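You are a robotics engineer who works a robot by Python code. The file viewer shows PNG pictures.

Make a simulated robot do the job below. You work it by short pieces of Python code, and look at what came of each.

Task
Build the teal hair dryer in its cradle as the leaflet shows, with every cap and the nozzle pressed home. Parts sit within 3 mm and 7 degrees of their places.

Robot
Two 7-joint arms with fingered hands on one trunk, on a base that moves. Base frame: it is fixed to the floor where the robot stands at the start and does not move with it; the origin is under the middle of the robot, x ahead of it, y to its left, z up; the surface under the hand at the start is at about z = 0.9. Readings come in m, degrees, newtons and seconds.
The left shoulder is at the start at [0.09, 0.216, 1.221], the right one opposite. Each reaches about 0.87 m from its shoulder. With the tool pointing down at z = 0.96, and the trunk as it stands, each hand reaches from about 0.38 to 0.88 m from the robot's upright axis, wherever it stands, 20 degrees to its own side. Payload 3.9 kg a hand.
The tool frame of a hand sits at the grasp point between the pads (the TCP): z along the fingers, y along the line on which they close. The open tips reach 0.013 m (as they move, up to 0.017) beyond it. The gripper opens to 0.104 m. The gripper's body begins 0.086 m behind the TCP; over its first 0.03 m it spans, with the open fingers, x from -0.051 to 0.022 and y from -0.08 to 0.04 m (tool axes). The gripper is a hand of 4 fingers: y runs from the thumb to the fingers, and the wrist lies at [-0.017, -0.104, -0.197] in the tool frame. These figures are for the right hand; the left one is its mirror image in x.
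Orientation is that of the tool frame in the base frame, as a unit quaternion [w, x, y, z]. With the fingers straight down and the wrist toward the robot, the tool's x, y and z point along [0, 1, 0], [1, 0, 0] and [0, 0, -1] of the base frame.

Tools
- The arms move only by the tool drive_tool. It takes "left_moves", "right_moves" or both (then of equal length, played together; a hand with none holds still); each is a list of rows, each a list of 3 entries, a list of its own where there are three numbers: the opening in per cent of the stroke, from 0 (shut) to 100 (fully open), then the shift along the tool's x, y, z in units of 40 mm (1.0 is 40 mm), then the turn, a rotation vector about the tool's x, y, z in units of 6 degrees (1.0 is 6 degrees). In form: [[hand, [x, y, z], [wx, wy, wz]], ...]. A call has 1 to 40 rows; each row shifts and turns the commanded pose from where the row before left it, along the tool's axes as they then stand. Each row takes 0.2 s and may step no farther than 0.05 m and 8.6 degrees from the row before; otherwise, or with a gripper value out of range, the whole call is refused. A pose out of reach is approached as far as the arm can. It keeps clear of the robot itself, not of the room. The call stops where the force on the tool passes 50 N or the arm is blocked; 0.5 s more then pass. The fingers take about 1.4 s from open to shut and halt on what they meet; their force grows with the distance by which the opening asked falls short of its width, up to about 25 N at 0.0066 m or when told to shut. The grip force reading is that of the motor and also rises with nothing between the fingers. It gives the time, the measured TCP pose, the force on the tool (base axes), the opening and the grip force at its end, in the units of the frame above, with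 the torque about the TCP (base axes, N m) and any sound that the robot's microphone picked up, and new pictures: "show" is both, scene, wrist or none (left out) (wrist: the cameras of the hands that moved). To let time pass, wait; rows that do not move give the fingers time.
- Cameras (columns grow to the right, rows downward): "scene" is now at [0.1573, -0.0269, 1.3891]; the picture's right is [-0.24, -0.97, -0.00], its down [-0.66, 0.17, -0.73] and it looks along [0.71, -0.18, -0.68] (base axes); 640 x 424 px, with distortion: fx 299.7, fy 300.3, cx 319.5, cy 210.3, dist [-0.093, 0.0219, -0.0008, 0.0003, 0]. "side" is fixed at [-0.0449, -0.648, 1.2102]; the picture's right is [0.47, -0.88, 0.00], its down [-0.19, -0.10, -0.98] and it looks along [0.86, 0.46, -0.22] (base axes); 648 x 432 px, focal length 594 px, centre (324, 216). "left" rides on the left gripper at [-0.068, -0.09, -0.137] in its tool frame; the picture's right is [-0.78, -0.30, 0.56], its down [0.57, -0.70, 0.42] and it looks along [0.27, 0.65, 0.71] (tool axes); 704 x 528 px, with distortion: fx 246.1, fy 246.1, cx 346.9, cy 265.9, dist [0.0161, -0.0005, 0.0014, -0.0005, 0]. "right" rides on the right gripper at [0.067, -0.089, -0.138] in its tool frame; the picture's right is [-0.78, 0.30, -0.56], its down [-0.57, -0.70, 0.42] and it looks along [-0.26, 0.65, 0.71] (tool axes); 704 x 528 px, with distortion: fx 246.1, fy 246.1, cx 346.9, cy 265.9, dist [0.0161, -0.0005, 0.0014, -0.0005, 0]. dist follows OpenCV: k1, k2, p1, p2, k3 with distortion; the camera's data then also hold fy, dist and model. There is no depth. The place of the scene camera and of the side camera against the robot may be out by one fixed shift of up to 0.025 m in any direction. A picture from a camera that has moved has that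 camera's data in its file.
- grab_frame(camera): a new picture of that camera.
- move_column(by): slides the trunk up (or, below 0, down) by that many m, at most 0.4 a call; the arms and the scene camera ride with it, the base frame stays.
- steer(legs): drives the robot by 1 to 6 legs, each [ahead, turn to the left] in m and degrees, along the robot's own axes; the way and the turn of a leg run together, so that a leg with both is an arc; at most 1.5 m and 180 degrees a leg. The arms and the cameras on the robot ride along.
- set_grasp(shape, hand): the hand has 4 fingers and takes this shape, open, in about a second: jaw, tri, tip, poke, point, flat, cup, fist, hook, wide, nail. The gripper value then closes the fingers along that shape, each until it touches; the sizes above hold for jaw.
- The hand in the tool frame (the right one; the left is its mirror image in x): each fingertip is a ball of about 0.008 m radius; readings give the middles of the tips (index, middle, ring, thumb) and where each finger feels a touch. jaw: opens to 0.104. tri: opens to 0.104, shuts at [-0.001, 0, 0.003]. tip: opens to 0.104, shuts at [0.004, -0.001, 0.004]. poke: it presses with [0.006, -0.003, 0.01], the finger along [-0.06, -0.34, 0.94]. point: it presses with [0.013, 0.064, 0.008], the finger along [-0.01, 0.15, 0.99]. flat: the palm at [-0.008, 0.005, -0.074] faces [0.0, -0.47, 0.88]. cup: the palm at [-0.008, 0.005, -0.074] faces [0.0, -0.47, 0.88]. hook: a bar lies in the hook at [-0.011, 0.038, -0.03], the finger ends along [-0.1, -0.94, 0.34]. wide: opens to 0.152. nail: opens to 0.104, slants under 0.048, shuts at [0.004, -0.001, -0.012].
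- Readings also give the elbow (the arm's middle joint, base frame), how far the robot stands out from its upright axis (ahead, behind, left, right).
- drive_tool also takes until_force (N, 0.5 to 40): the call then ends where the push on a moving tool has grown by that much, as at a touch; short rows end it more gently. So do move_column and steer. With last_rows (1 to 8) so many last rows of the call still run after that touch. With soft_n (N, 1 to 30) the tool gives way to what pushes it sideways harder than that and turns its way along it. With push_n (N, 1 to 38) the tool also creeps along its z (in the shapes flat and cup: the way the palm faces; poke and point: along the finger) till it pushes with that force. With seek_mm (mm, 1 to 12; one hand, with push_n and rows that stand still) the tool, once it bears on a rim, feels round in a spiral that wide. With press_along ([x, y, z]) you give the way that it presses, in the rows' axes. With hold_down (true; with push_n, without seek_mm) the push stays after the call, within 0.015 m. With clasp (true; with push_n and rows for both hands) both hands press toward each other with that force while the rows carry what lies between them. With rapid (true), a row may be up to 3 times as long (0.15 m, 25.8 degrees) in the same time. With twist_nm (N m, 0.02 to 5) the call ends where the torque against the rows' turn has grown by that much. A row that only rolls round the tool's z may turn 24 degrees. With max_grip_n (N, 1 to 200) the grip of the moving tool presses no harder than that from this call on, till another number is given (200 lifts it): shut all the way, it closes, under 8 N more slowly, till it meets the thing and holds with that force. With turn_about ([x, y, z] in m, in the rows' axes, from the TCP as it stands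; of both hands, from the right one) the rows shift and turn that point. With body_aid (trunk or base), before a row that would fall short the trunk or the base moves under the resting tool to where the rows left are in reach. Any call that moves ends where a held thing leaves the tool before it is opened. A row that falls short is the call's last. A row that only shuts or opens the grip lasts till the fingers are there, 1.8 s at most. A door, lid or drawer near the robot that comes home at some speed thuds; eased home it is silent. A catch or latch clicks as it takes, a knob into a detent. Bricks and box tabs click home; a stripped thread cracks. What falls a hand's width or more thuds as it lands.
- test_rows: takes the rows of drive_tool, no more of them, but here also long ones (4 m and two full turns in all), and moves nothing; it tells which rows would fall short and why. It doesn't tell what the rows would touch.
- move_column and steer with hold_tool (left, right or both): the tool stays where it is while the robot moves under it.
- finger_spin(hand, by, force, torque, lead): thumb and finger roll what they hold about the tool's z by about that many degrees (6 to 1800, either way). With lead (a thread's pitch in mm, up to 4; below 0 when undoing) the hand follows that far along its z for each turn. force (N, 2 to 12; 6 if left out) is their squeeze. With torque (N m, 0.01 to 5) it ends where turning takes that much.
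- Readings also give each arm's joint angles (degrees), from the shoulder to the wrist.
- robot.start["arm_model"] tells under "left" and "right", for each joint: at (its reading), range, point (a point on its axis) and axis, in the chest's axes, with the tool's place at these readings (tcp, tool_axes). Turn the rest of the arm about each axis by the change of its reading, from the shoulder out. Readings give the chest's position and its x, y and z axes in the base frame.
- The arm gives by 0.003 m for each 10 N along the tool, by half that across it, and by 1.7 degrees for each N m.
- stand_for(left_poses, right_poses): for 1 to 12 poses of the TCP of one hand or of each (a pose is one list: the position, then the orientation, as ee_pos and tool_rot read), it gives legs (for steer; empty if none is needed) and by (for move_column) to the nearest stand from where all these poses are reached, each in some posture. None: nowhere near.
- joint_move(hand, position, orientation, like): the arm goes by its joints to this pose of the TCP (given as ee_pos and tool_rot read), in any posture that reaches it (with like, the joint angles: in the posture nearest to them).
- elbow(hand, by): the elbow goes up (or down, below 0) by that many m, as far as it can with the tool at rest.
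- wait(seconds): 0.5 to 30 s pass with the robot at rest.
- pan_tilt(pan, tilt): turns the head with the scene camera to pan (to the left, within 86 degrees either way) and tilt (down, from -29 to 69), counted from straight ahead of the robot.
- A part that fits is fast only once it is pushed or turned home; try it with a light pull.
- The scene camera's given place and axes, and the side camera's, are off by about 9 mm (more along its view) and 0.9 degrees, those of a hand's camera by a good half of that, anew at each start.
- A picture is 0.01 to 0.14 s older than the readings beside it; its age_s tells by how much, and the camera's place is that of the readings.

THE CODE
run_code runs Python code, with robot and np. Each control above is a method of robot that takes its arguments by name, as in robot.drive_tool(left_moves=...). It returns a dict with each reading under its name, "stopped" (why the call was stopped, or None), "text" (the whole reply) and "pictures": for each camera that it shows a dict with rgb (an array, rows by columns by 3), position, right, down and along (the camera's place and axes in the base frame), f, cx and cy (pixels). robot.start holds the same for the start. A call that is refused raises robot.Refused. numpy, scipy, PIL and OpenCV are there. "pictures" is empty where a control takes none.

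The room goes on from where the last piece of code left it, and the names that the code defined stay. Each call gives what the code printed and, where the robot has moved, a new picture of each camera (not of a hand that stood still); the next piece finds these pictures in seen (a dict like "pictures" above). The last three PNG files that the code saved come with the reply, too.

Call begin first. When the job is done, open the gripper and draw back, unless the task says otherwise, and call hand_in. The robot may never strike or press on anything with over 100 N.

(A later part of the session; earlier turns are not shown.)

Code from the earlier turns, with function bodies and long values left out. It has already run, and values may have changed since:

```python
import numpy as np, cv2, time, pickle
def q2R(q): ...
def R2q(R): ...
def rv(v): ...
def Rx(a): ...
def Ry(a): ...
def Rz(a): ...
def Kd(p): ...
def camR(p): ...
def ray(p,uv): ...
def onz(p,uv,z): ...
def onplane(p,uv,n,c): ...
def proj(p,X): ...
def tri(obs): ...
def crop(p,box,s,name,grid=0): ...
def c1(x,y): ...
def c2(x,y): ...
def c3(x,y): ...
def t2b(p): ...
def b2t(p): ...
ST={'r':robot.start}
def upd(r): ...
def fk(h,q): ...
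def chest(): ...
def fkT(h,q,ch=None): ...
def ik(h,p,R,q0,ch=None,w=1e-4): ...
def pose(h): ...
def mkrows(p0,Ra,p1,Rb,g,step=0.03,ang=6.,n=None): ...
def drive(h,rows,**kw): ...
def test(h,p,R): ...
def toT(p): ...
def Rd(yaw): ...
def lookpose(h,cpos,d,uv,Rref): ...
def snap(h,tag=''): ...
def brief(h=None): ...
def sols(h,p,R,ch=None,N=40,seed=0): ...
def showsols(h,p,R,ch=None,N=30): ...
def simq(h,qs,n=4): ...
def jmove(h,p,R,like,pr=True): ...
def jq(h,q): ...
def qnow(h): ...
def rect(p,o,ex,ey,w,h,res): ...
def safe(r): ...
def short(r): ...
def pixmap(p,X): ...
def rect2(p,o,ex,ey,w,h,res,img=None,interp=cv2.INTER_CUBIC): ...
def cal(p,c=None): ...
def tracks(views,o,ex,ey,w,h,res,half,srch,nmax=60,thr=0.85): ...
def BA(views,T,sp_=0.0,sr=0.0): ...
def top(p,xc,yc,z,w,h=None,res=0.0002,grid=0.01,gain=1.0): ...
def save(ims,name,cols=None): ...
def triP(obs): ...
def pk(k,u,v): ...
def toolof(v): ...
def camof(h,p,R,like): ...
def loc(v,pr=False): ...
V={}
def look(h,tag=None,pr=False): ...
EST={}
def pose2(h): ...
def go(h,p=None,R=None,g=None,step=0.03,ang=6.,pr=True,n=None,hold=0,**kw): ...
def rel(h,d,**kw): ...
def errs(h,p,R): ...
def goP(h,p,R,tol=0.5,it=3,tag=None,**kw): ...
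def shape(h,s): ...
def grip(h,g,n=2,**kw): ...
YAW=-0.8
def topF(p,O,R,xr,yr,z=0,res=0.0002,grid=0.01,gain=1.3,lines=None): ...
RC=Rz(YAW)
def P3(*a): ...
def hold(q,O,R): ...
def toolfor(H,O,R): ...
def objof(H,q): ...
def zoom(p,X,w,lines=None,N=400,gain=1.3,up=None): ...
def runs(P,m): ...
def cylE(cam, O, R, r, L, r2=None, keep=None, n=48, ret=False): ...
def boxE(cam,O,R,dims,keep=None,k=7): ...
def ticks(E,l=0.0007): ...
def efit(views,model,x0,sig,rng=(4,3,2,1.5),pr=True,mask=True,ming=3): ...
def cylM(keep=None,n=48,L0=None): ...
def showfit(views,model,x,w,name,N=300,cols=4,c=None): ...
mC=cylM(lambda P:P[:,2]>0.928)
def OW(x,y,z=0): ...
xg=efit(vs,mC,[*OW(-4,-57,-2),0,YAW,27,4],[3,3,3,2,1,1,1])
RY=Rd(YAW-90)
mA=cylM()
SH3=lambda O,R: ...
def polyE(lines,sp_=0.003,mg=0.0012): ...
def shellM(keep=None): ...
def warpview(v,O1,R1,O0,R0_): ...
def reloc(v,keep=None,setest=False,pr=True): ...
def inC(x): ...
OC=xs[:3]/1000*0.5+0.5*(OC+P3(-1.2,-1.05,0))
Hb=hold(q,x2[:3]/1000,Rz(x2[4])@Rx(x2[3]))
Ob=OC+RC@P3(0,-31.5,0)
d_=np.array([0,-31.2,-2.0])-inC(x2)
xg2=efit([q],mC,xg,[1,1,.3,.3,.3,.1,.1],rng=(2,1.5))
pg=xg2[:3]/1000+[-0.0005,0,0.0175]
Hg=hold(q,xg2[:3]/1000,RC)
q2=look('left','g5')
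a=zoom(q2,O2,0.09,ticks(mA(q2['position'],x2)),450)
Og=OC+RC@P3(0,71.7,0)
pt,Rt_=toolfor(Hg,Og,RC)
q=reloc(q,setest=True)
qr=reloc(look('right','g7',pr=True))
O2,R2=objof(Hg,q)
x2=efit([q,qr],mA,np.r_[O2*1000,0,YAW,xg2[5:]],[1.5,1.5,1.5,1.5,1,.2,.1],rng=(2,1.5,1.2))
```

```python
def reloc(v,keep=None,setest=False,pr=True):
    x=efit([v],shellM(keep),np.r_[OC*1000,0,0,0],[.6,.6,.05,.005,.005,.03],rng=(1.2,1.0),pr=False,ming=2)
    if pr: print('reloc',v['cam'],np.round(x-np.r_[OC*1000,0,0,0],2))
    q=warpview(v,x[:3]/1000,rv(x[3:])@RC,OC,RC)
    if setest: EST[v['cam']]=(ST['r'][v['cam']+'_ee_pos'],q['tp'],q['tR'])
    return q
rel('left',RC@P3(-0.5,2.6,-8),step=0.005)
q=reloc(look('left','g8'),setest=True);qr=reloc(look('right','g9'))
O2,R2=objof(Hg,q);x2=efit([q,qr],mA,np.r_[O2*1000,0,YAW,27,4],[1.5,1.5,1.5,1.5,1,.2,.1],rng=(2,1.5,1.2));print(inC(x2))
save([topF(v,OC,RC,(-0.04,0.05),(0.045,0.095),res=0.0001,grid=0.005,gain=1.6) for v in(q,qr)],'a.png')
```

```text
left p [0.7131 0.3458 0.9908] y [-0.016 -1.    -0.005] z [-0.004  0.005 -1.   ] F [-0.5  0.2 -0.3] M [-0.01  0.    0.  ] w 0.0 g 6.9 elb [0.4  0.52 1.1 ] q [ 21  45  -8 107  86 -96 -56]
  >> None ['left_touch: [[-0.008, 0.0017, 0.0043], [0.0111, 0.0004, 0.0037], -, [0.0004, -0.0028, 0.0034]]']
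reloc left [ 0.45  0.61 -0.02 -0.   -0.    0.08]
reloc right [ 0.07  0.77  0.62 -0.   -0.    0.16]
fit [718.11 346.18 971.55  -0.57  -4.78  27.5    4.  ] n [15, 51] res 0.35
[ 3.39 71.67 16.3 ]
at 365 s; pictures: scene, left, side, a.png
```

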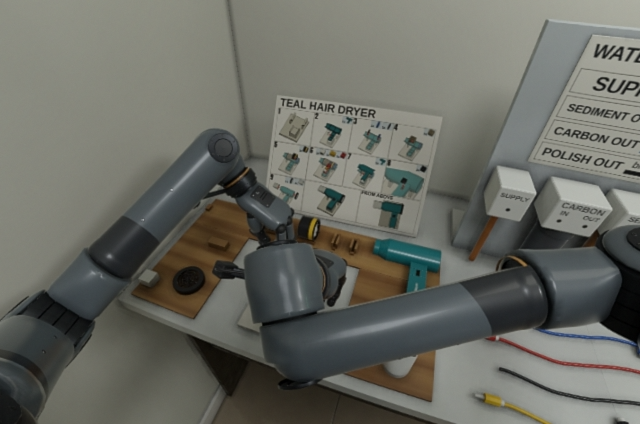

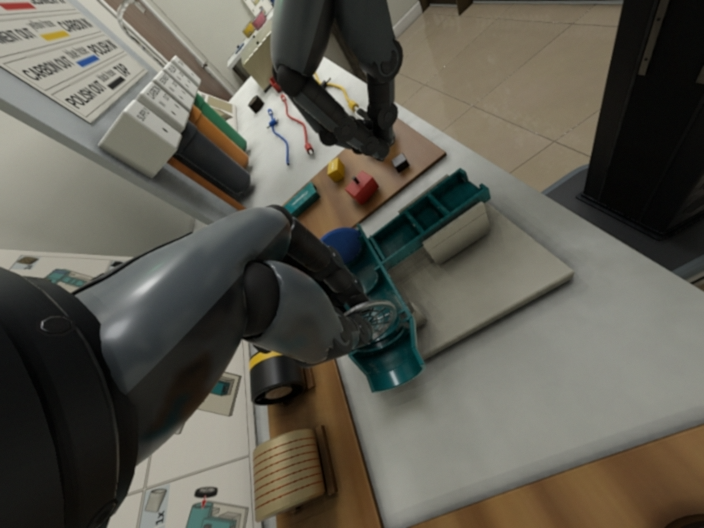

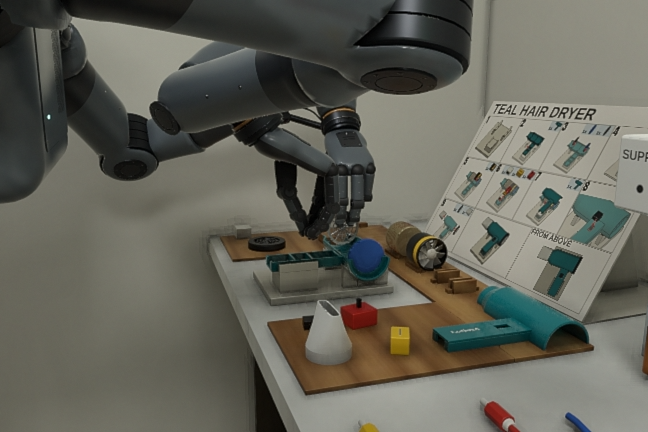

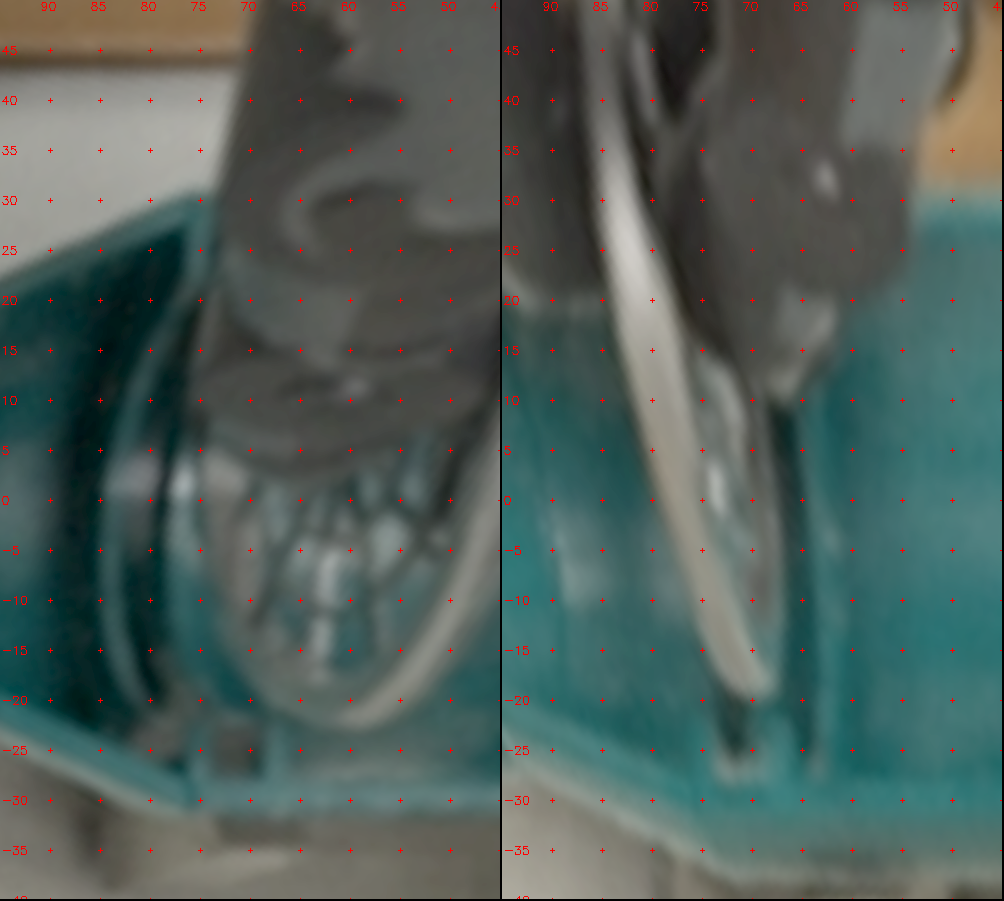

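```python
print(pose2('left')[0],pt)
r=go('left',np.r_[pose2('left')[0][:2],0.9695],step=0.0015,until_force=2.5)
q=reloc(look('left','g8'),setest=True);qr=reloc(look('right','g9'));print(q['tp'])
save([topF(v,OC,RC,(-0.04,0.05),(0.045,0.095),res=0.0001,grid=0.005,gain=1.6) for v in(q,qr)],'a.png')
```

```text
[0.7142 0.3459 0.9914] [0.7139 0.3457 0.972 ]
left p [0.7127 0.3457 0.9843] y [-0.014 -1.    -0.009] z [ 0.001  0.009 -1.   ] F [-0.9 -0.1  1.4] M [-0.01  0.   -0.03] w 0.0 g 8.0 elb [0.4  0.52 1.09] q [ 20  45  -9 107  85 -96 -57]
  >> stopped in row 7 (left hand): the force on the tool changed by as much as was asked; the commanded pose now lies on the row's line, as far along as the tool got ['left_touch: [[-0.0077, 0.0031, 0.0038], [0.011, 0.001, 0.0044], -, [0.0011, -0.002, 0.0032]]', "stopped in row 7 (left hand): the force on the tool changed by as much as was asked; the commanded pose now lies on the row's line, as far along as the tool got"]
reloc left [-0.53 -0.27 -0.01 -0.   -0.    0.1 ]
reloc right [ 0.54  0.63  0.03 -0.   -0.    0.01]
[0.7138 0.3456 0.9841]
at 371 s; pictures: scene, left, side, a.png
```

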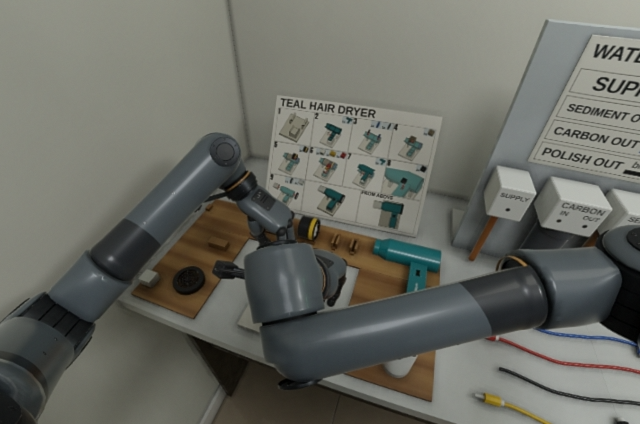

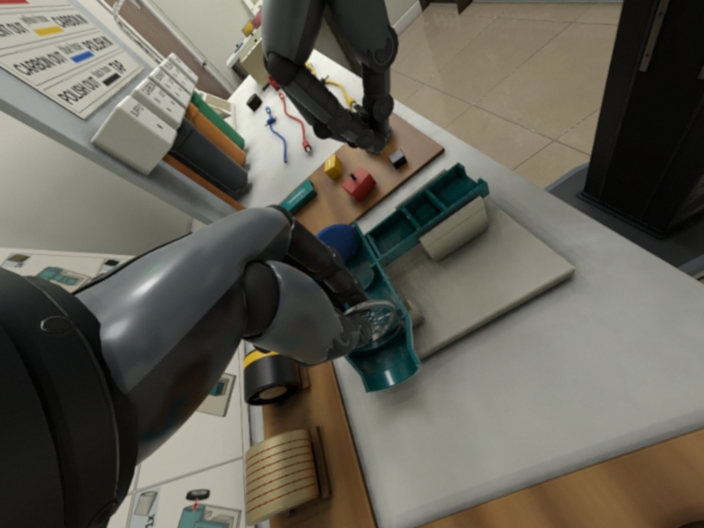

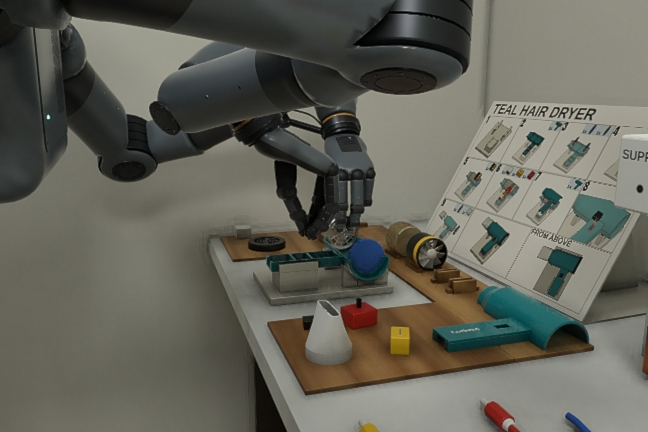

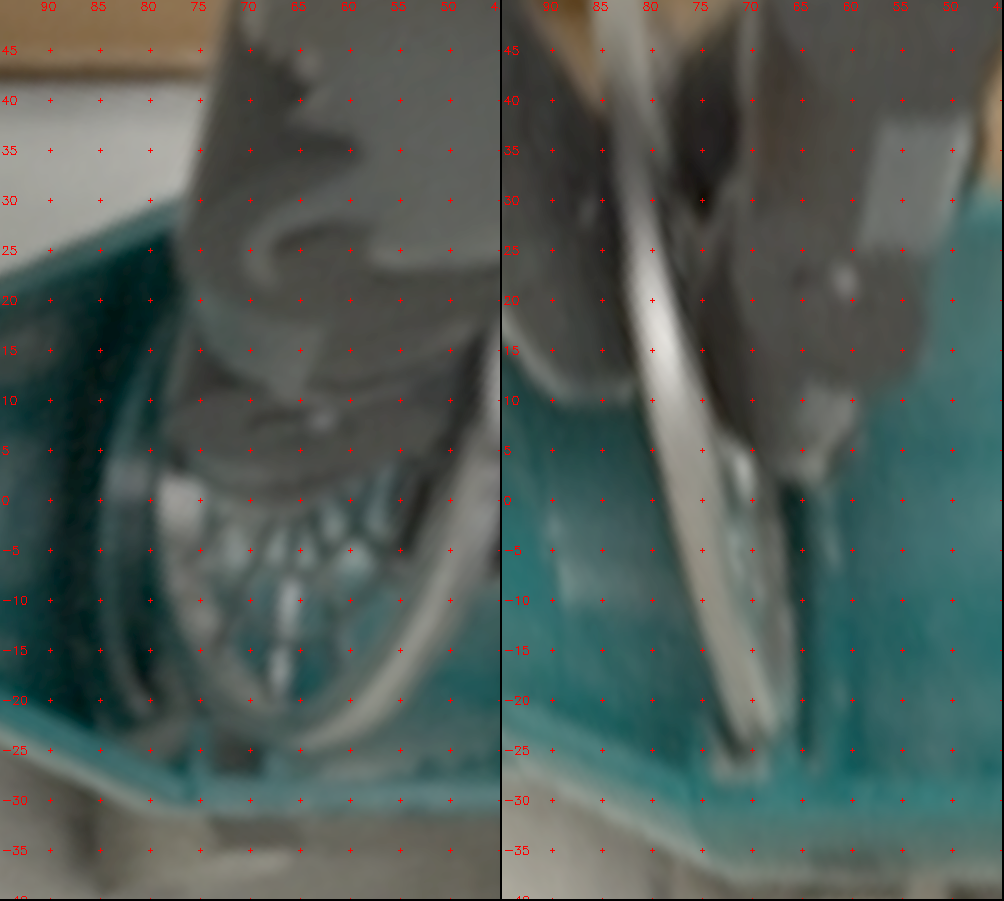

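```python
rel('left',P3(0,0,4),pr=False)
rel('left',RC@P3(0,1.7,0),pr=False)
q=reloc(look('left','g8'),setest=True);print(q['tp'])
qr0=reloc(look('right'))
r=go('left',np.r_[pose2('left')[0][:2],0.9695],step=0.0015,until_force=2.5)
q=reloc(look('left','g8'),setest=True);qr=reloc(look('right','g9'));print(q['tp'])
save([topF(v,OC,RC,(-0.04,0.05),(0.045,0.095),res=0.0001,grid=0.005,gain=1.6) for v in(q,qr0,qr)],'a.png')
```

```text
reloc left [ 0.73  0.82 -0.04 -0.   -0.    0.01]
[0.7136 0.3471 0.987 ]
reloc right [ 0.33  0.65  0.42 -0.   -0.    0.01]
left p [0.7133 0.3472 0.9801] y [-0.016 -1.    -0.004] z [ 0.     0.004 -1.   ] F [-1.4  0.5  0.5] M [-0.03  0.02  0.02] w 0.0 g 6.9 elb [0.4  0.52 1.09] q [ 20  45  -9 106  85 -95 -58]
  >> stopped in row 8 (left hand): the force on the tool changed by as much as was asked; the commanded pose now lies on the row's line, as far along as the tool got ['left_touch: [[-0.0077, 0.0027, 0.0024], [0.0112, 0.0009, 0.0038], -, [0.0003, -0.0025, 0.0037]]', "stopped in row 8 (left hand): the force on the tool changed by as much as was asked; the commanded pose now lies on the row's line, as far along as the tool got"]
reloc left [ 0.61  1.24  1.12 -0.   -0.   -0.07]
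reloc right [ 1.28  0.28  0.02  0.   -0.   -0.5 ]
[0.7129 0.3472 0.9782]
at 382 s; pictures: scene, left, side, a.png
```

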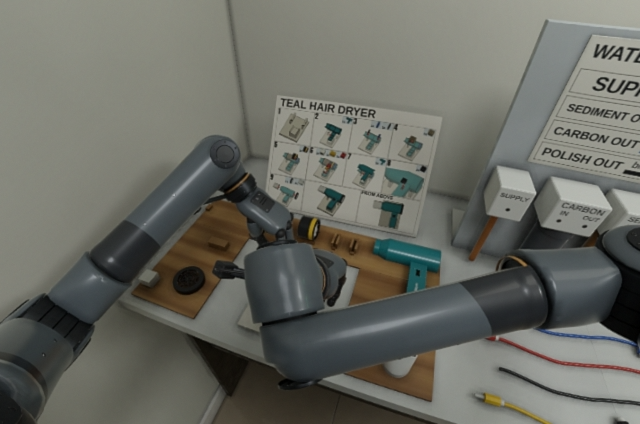

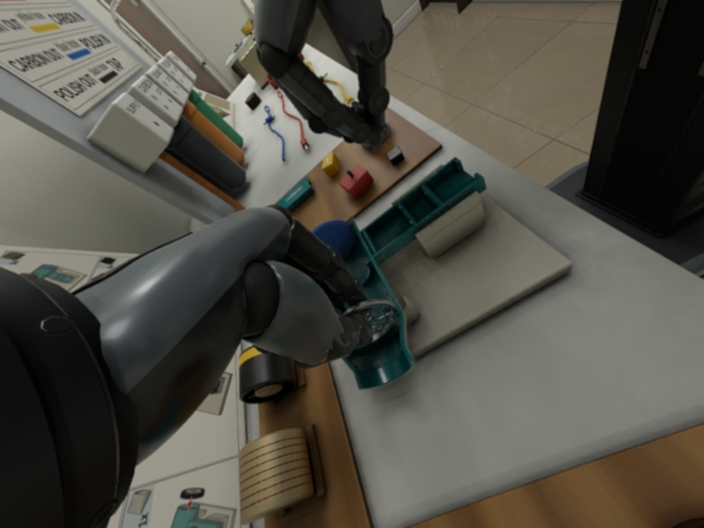

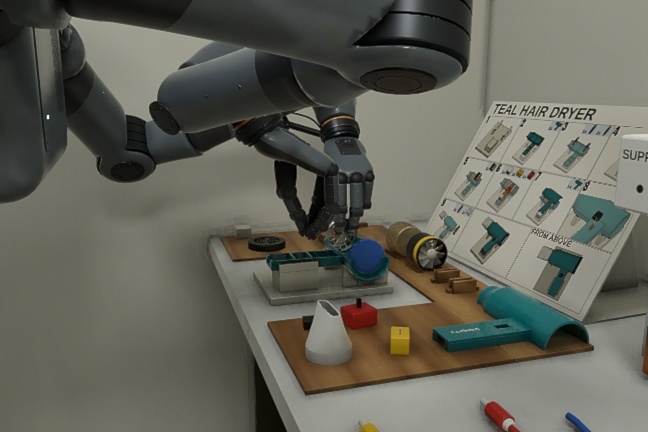

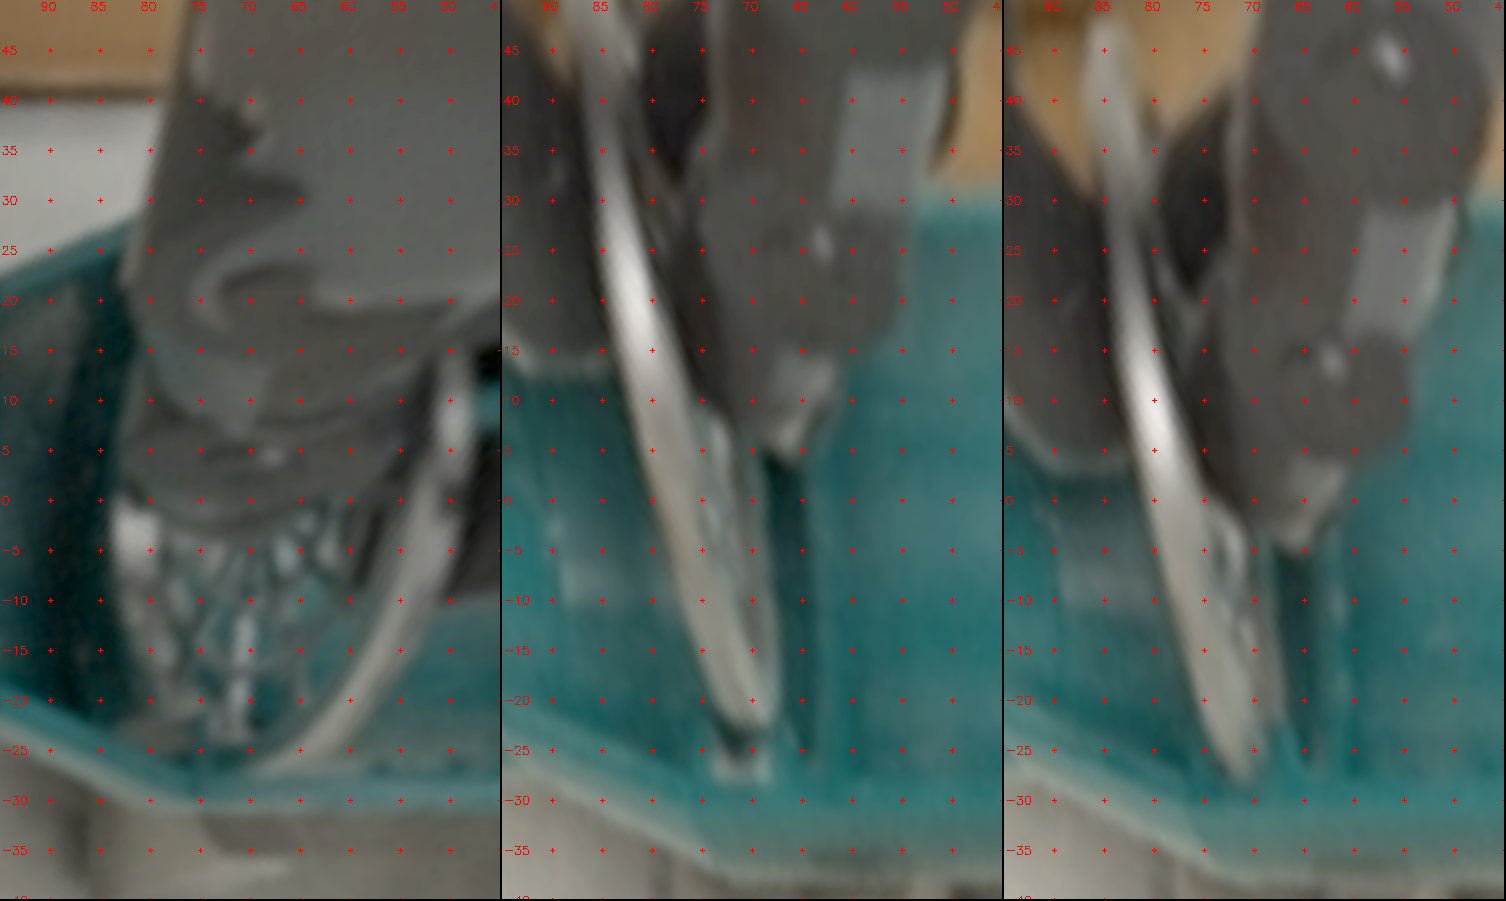

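```python
rel('left',RC@P3(-2.2,0,0.5))
r=go('left',np.r_[pose2('left')[0][:2],0.9690],step=0.0015,until_force=3)
q=reloc(look('left','g8'),setest=True);qr=reloc(look('right','g9'));print(q['tp'])
save([topF(v,OC,RC,(-0.04,0.05),(0.045,0.095),res=0.0001,grid=0.005,gain=1.6) for v in(q,qr)],'a.png')
```

```text
left p [0.7119 0.3476 0.9791] y [-0.016 -1.    -0.004] z [ 0.     0.004 -1.   ] F [-0.3  0.6  0.6] M [ 0.01  0.02 -0.01] w 0.0 g 7.1 elb [0.39 0.52 1.09] q [ 20  45  -9 107  85 -95 -58]
  >> None ['left_touch: [[-0.0071, 0.0032, 0.0029], [0.0113, 0.001, 0.0034], -, [0.0013, -0.002, 0.003]]']
left p [0.7117 0.3477 0.9788] y [-0.016 -1.    -0.004] z [ 0.     0.004 -1.   ] F [-0.1  0.6  1.3] M [ 0.01  0.02 -0.03] w 0.0 g 6.9 elb [0.39 0.52 1.09] q [ 20  45  -9 107  85 -95 -58]
  >> stopped in row 3 (left hand): the force on the tool changed by as much as was asked; the commanded pose now lies on the row's line, as far along as the tool got ['left_touch: [[-0.0079, 0.0029, 0.0034], [0.0116, 0.0009, 0.0039], -, [0.0007, -0.002, 0.0032]]', "stopped in row 3 (left hand): the force on the tool changed by as much as was asked; the commanded pose now lies on the row's line, as far along as the tool got"]
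reloc left [ 0.41  0.67 -0.01 -0.   -0.   -0.19]
reloc right [ 0.2   0.47  0.51 -0.   -0.   -0.35]
[0.7118 0.3473 0.9785]
at 389 s; pictures: scene, side, a.png
```

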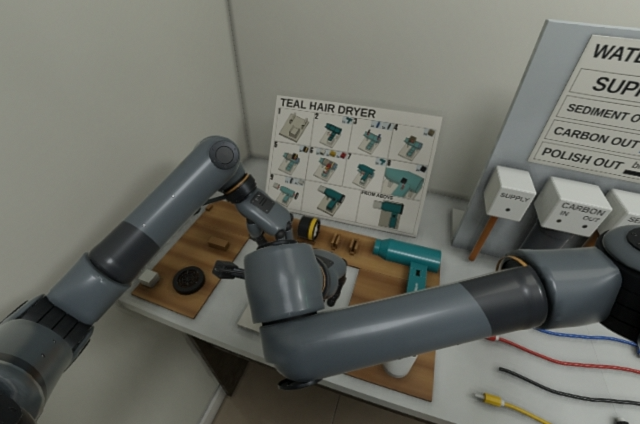

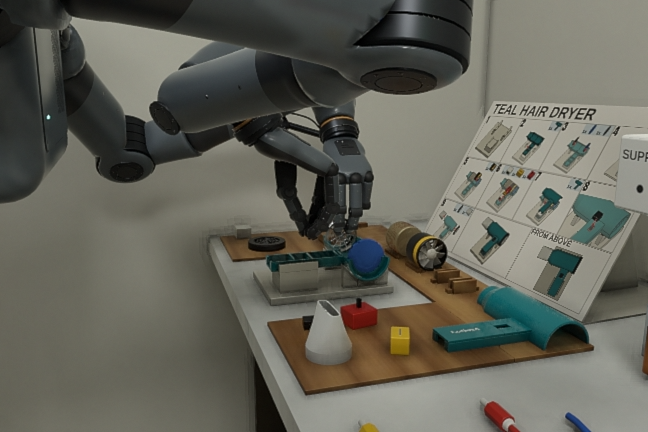

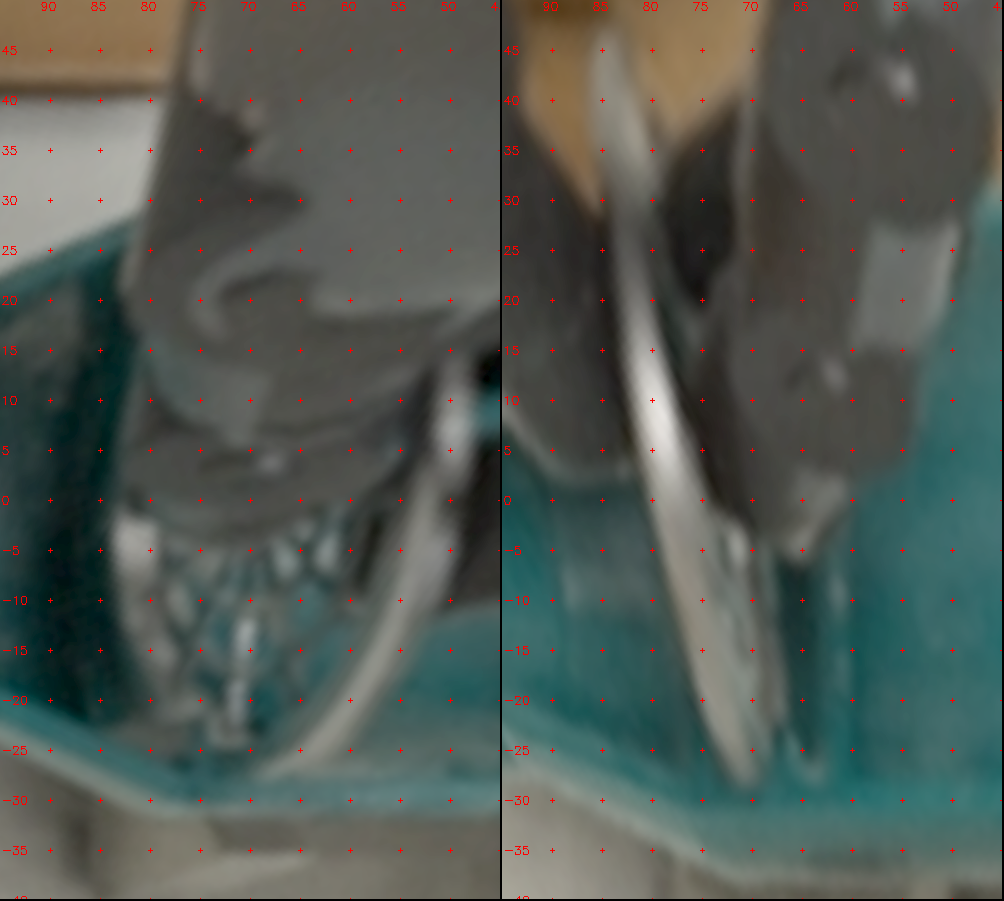

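```python
a0=zoom(look('right'),Og+[0,0,0.01],0.09,None,450);b0=zoom(look('left'),Og+[0,0,0.01],0.09,None,450)
grip('left',11,n=4)
q=look('left','g8');qr=look('right','g9')
save([a0,b0,zoom(qr,Og+[0,0,0.01],0.09,None,450),zoom(q,Og+[0,0,0.01],0.09,None,450)],'a.png',2)
```

```text
left p [0.711  0.3485 0.9775] y [-0.016 -1.    -0.004] z [ 0.     0.004 -1.   ] F [-0.5  0.4 -0.8] M [-0.01 -0.02  0.02] w 0.0098 g 0.1 elb [0.39 0.52 1.09] q [ 20  45  -9 106  85 -95 -58]
  tips [[-8, 13, 4], [11, 13, 4], [30, -7, -54], [1, -15, 3]]
at 398 s; pictures: scene, left, side, a.png
```

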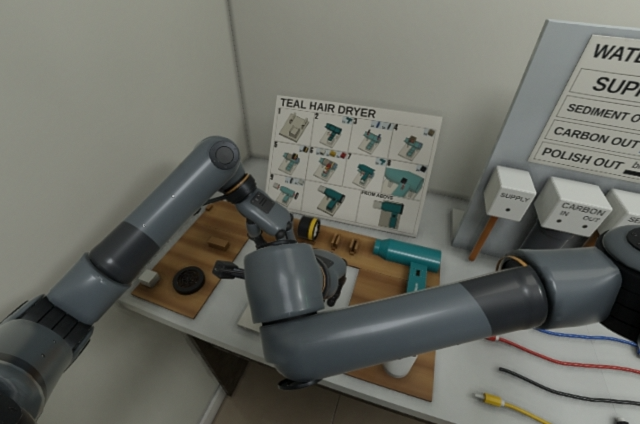

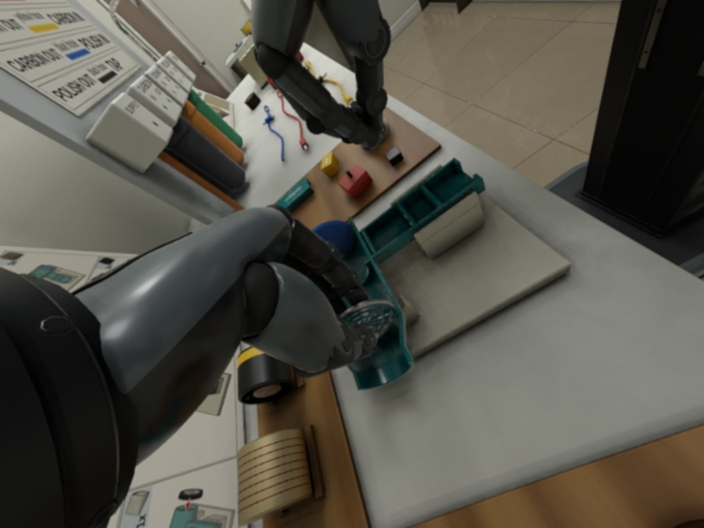

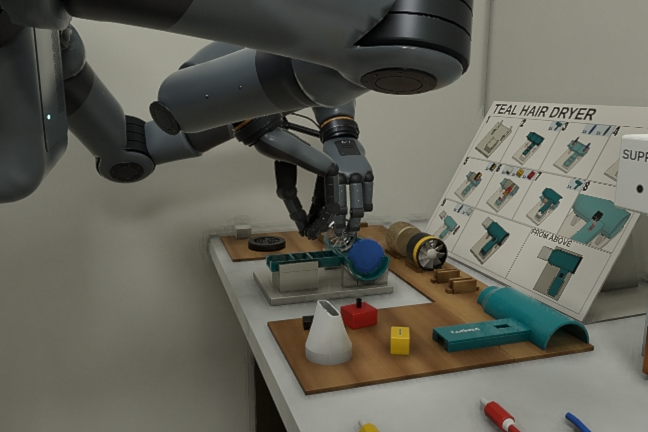

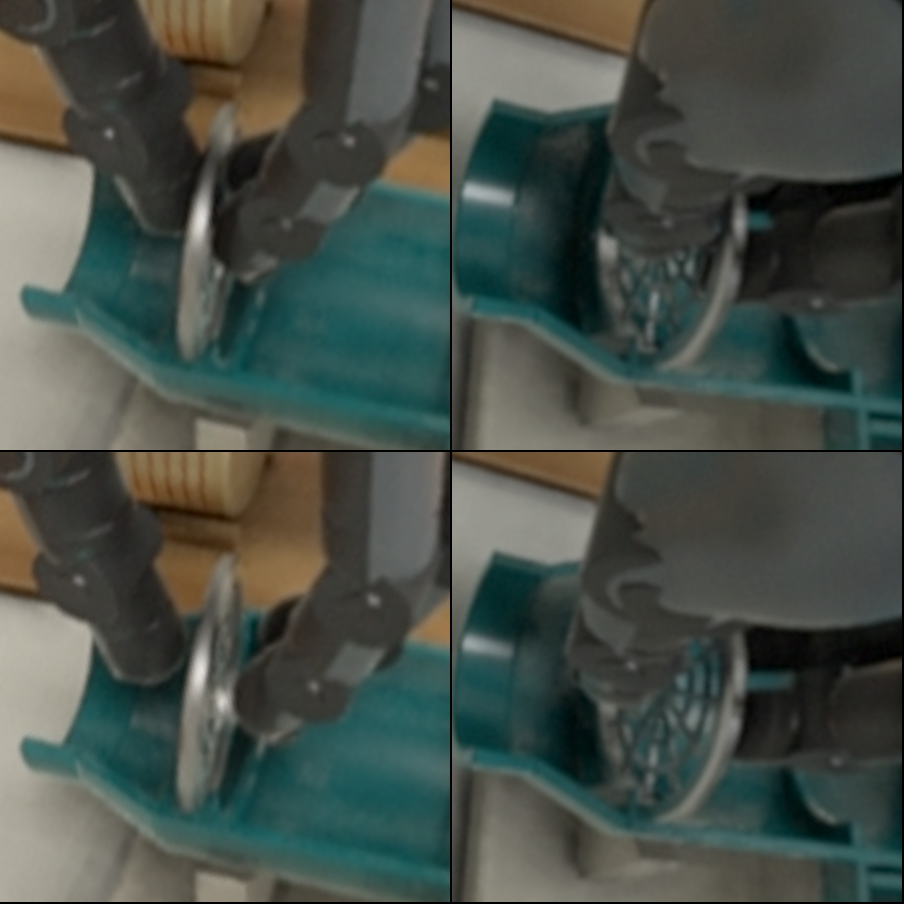

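```python
grip('left',20,n=2)
rel('left',P3(0,0,40),step=0.01,pr=False)
r=upd(robot.elbow(hand='left',by=-0.03));brief('left')
V['h1']=look('left');V['h2']=look('right')
go('left',(0.76,0.285,1.01),RY);V['h3']=look('left');V['h4']=look('right')
vv=[V['h1'],V['h3'],V['h4']]
xs=efit(vv,shellM(),np.r_[OC*1000,0,0,0],[1,1,.1,.05,.05,.5],rng=(1.5,1.2,1.0),ming=2)
mU=cylM(lambda P:P[:,2]>OC[2]+0.002)
x2=efit(vv,mU,np.r_[Og*1000+[0,0,6],0,YAW,26.5,4],[1.5,1.5,2,2,2,.3,.1],rng=(2,1.5,1.2));print(inC(x2))
save([zoom(v,Og+[0,0,0.005],0.08,ticks(mA(v['position'],x2)),450) for v in vv]+[zoom(v,Og+[0,0,0.005],0.08,None,450) for v in vv],'a.png',3)
```

```text
left p [0.711  0.3485 0.9775] y [-0.016 -1.    -0.004] z [ 0.     0.004 -1.   ] F [ 0.3 -0.1  0.2] M [-0.01  0.01 -0.01] w 0.0197 g 0.1 elb [0.39 0.52 1.09] q [ 20  45  -9 106  85 -95 -58]
  tips [[-8, 18, 4], [11, 18, 4], [30, -7, -54], [0, -20, 2]]
left p [0.711  0.3484 1.0177] y [-0.025 -1.    -0.002] z [-0.001  0.002 -1.   ] F [-0.2 -0.9  0.8] M [-0.03 -0.03 -0.02] w 0.0197 g 0.0 elb [0.41 0.5  1.07] q [  22   37   -1  108   81 -106  -55]
left p [0.7581 0.285  1.0105] y [-0.014 -1.     0.003] z [-0.003 -0.003 -1.   ] F [ 0.4  0.2 -0.1] M [0.01 0.02 0.01] w 0.0197 g 0.1 elb [0.46 0.48 1.1 ] q [ 32  37 -14 100  81 -97 -52]
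fit [714.34 275.08 955.38  -0.01  -0.38  -0.44] n [273, 362, 364] res 0.28
fit [714.61 346.32 962.24  -0.76   0.75  26.77   4.01] n [20, 42, 26] res 0.32
[-0.11 71.76  6.99]
at 411 s; pictures: scene, left, side, a.png
```

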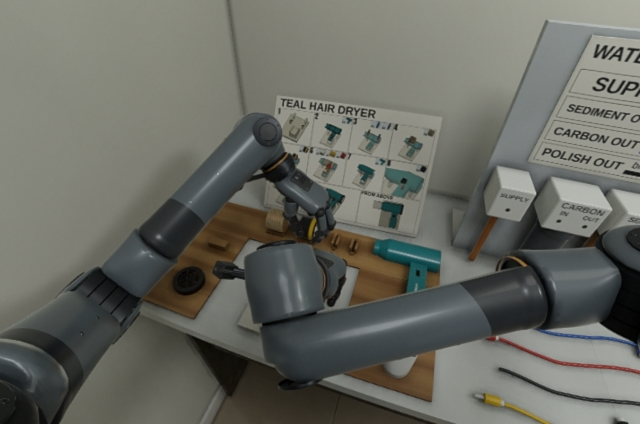

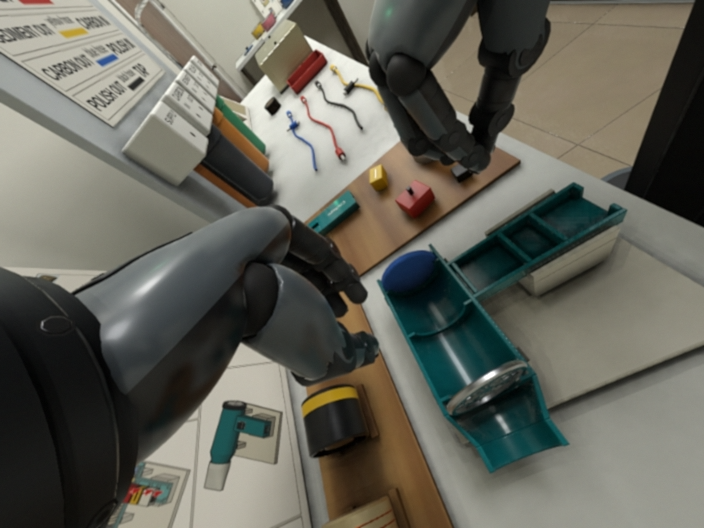

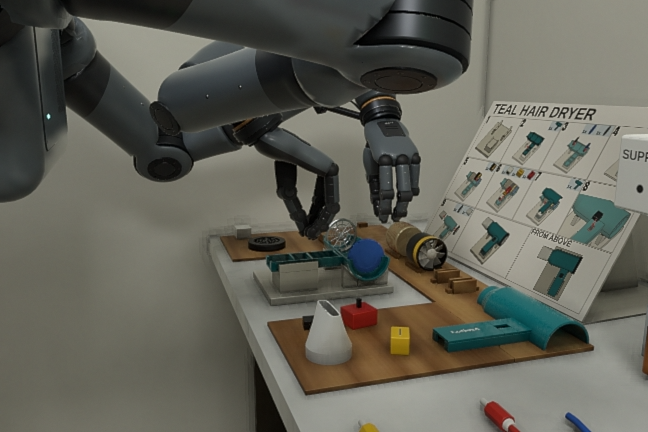

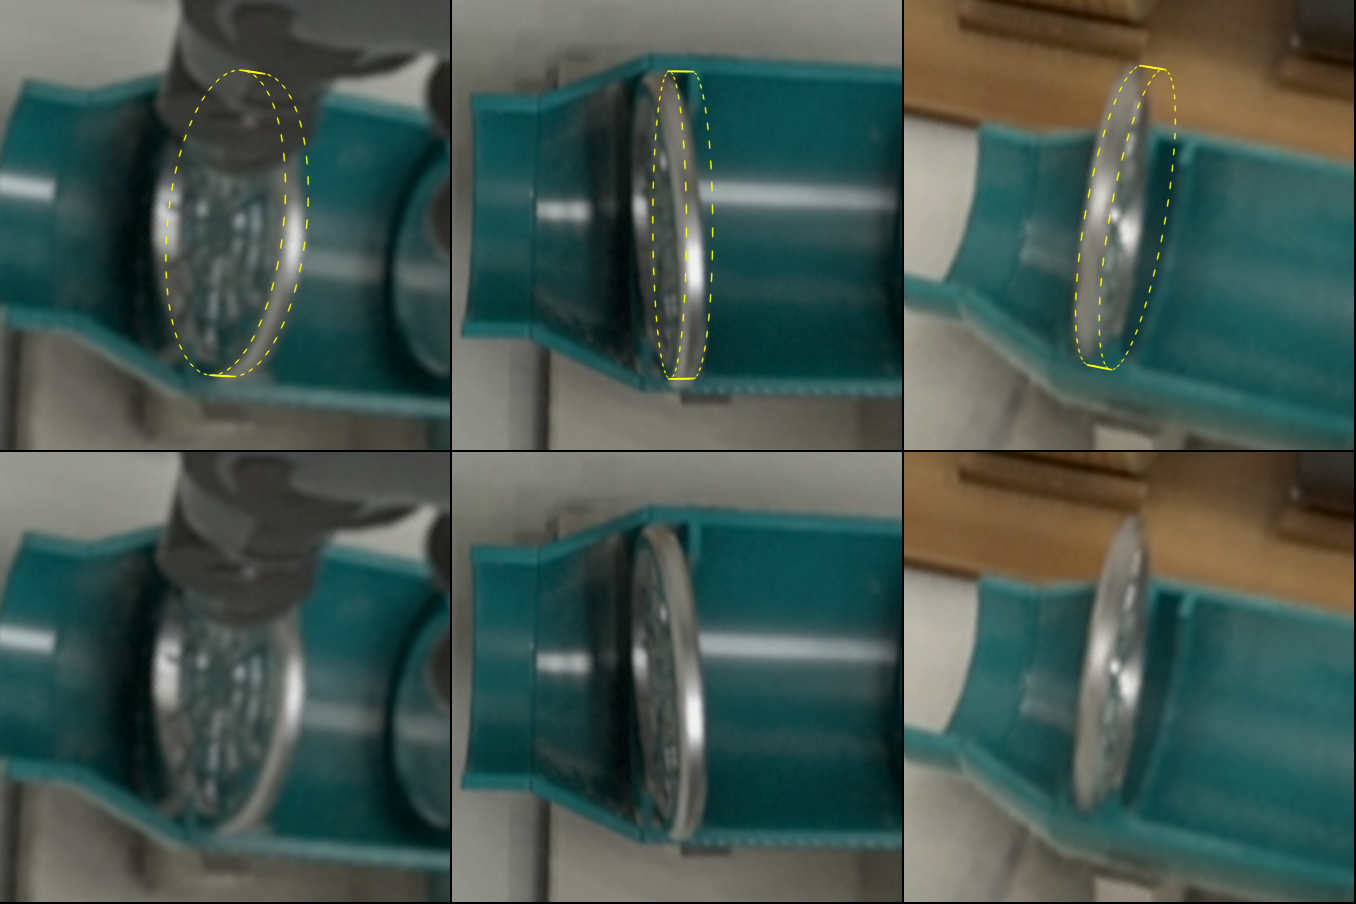

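```python
OC=xs[:3]/1000;RC=rv([0,0,xs[5]])@RC;YC=YAW+xs[5];print(OC,YC)
x2=efit(vv,mU,np.r_[Og*1000+[0,2,7],0,4,27,3.6],[1.5,1.5,2,2,2,.3,.2],rng=(1.5,1.2,1.0));print(inC(x2))
save([zoom(v,Og+[0,0,0.005],0.08,ticks(mA(v['position'],x2)),450) for v in vv],'a.png',3)
pg=x2[:3]/1000+[-0.0005,-0.0005,0.0175]
goP('left',pg+[0,0,0.025],RY,it=2)
r=go('left',pg,RY,step=0.005,until_force=4,pr=False)
q=goP('left',pg,RY,it=1)
grip('left',10)
grip('left',0,max_grip_n=7)
for i in range(3): print(upd(robot.wait(seconds=0.5))['left_touch'])
q=look('left');qr=look('right')
save([zoom(v,Og+[0,0,0.005],0.08,ticks(mA(v['position'],x2)),450) for v in (q,qr)],'b.png',3)
```

```text
[0.7143 0.2751 0.9554] -1.242887952815579
fit [714.39 348.81 962.27   1.17   6.19  26.42   3.99] n [27, 59, 49] res 0.39
[-1.54 73.71  6.89]
left at [ 715.   348.2 1005.7] err [-1.1  0.1 -1. ] [ 0.02  0.32 -0.03] it 1 n 13 F [-1.3 -0.7 -0.2] w 0.0197 elb [0.4  0.52 1.09]
left at [715.2 348.5 980.4] err [-1.4 -0.2 -0.7] [ 0.15 -0.22 -0.09] it 0 n 5 F [ 0.6 -0.5 -0.6] w 0.0197 elb [0.4  0.52 1.09]
left p [0.7148 0.3479 0.9802] y [-0.014 -1.     0.003] z [-0.003 -0.003 -1.   ] F [ 0.1 -0.4  0.2] M [ 0.01 -0.    0.  ] w 0.0113 g 0.1 elb [0.4  0.52 1.09] q [ 20  43  -8 106  84 -97 -58]
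  tips [[-8, 14, 4], [10, 13, 4], [30, -7, -54], [0, -14, 3]]
left p [0.7149 0.3478 0.9802] y [-0.014 -1.     0.003] z [-0.003 -0.003 -1.   ] F [-0.8 -0.5 -0.2] M [ 0.    0.04 -0.01] w 0.0016 g 7.1 elb [0.4  0.52 1.09] q [ 20  43  -8 106  84 -97 -58]
  >> None ['left_touch: [[-0.0078, 0.0036, 0.0025], [0.0109, 0.001, 0.004], -, [-0.0001, -0.0016, 0.0029]]']
  tips [[-8, 10, 4], [11, 7, 4], [31, -7, -60], [0, -8, 2]]
[[-0.0084, 0.0031, 0.0022], [0.0112, 0.002, 0.0028], None, [0.0014, -0.0013, 0.0031]]
[[-0.0076, 0.0031, 0.0024], [0.011, 0.0006, 0.003], None, [0.0011, -0.0024, 0.0023]]
[[-0.0082, 0.0036, 0.0029], [0.011, 0.0009, 0.0035], None, [0.0009, -0.0014, 0.0031]]
at 429 s; pictures: scene, left, side, a.png, b.png
```

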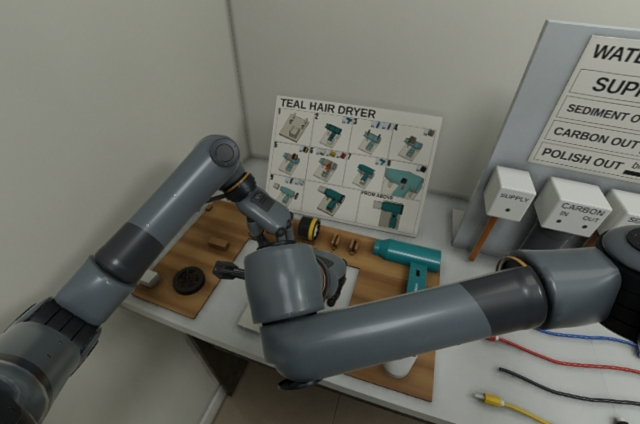

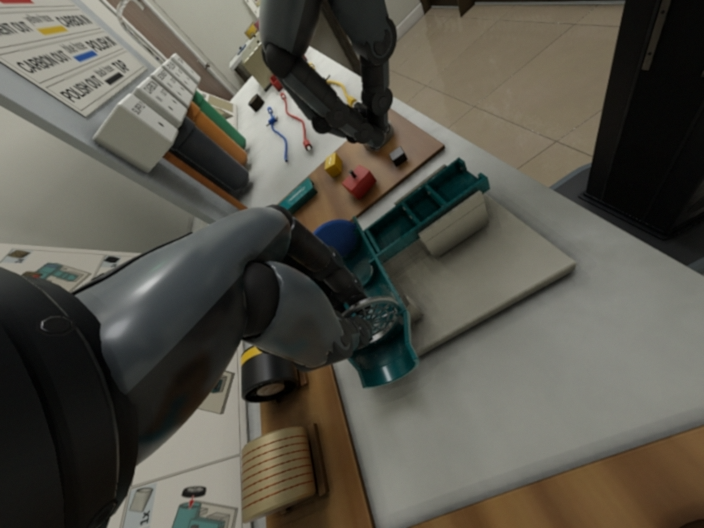

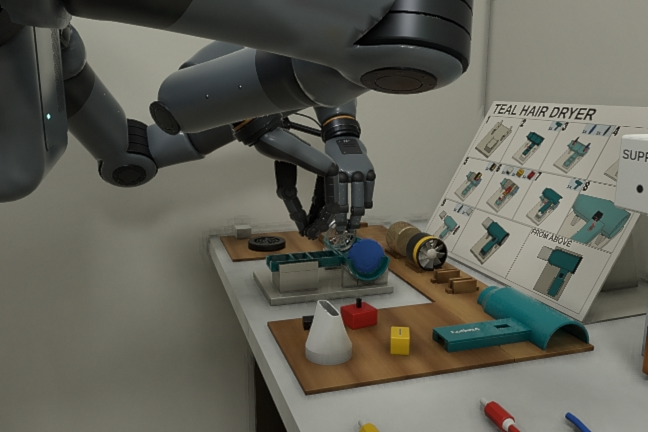

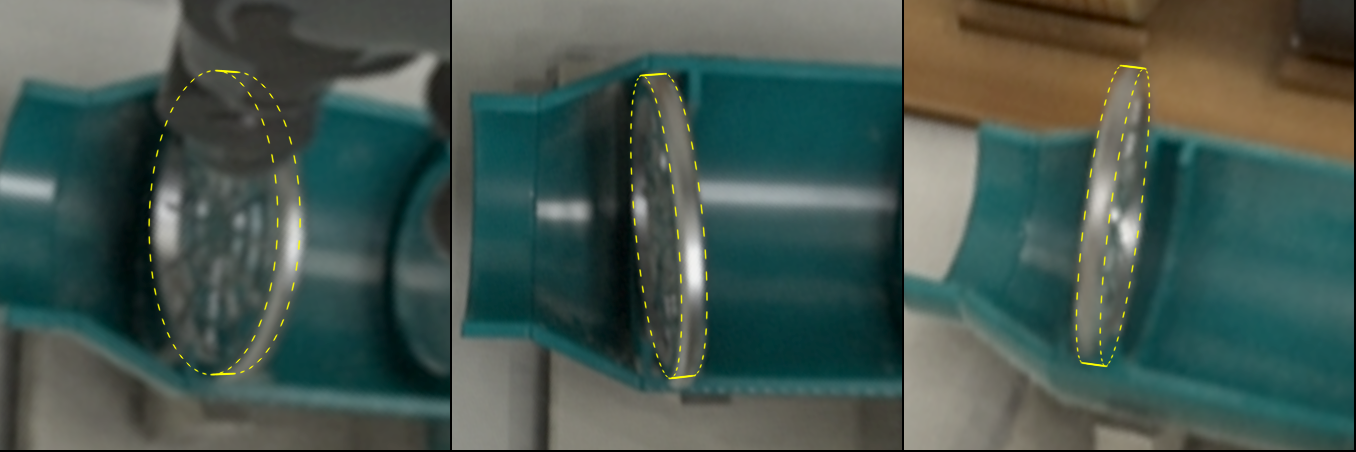

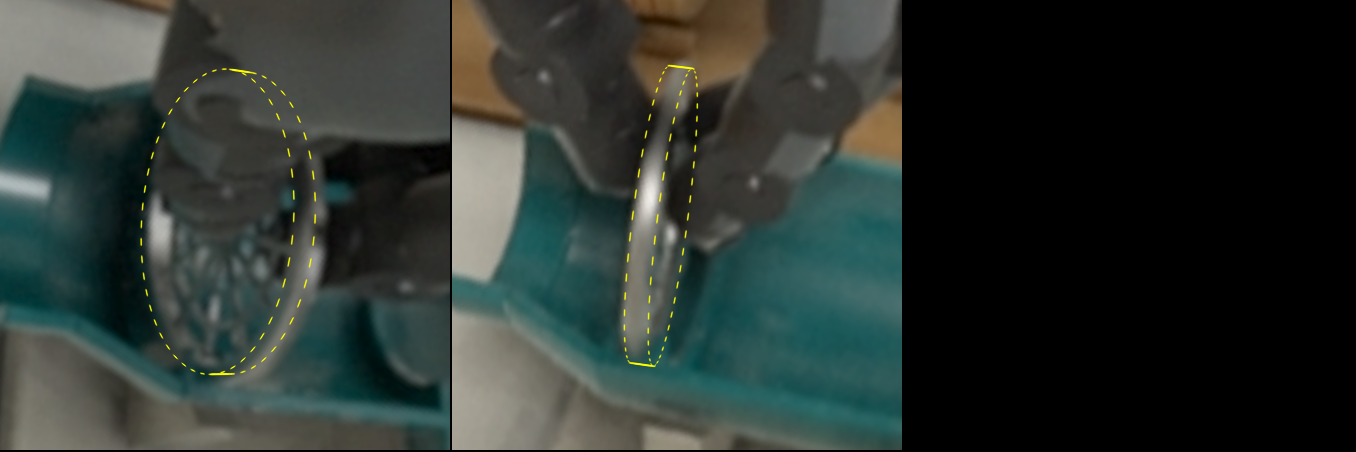

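```python
Hg=hold(q,x2[:3]/1000+[0,-0.0003,0],Rz(5.6));Og=OC+RC@P3(0,71.7,0)
EST['left']=(ST['r']['left_ee_pos'],q['tp'],q['tR'])
rel('left',P3(0,0,2),pr=False)
pt,Rt_=toolfor(Hg,Og,RC)
go('left',pt+P3(0,0,9),Rt_,n=5)
q=look('left');print(errs('left',pt,Rt_));qr0=look('right')
r=go('left',np.r_[pose2('left')[0][:2],pt[2]-0.003],step=0.0015,until_force=2.5)
q=look('left');qr=look('right');print(errs('left',pt,Rt_))
x3=np.r_[Og*1000+[0,0,-1],0,YC,26.5,4]
save([zoom(v,Og+[0,0,0.005],0.08,ticks(mA(v['position'],x3)),450) for v in (q,qr0,qr)],'b.png',3)
```

```text
left p [0.7161 0.3476 0.9829] y [-0.135 -0.991  0.003] z [-0.001 -0.003 -1.   ] F [ 0.1 -0.6 -0.2] M [-0.03  0.01  0.02] w 0.0008 g 6.9 elb [0.41 0.51 1.09] q [  23   43   -9  103   86 -100  -64]
  >> None ['left_touch: [[-0.008, 0.0026, 0.0042], [0.0114, 0.0017, 0.0038], -, [0.0008, -0.0026, 0.0033]]']
(array([ -0.1871,  -1.9462, -10.0162]), array([0.0655, 0.1998, 0.2238]))
left p [0.7163 0.3483 0.9714] y [-0.136 -0.991  0.004] z [-0.001 -0.004 -1.   ] F [-0.1 -0.3  0.9] M [-0.01  0.01 -0.02] w 0.0008 g 7.4 elb [0.41 0.51 1.09] q [ 22  43 -10 102  85 -99 -65]
  >> None ['left_touch: [[-0.0082, 0.0025, 0.0036], [0.0114, 0.0013, 0.0042], -, [0.0003, -0.002, 0.0035]]']
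(array([ 0.6834, -1.5062,  2.3012]), array([0.0742, 0.176 , 0.2816]))
at 440 s; pictures: scene, left, side, b.png
```

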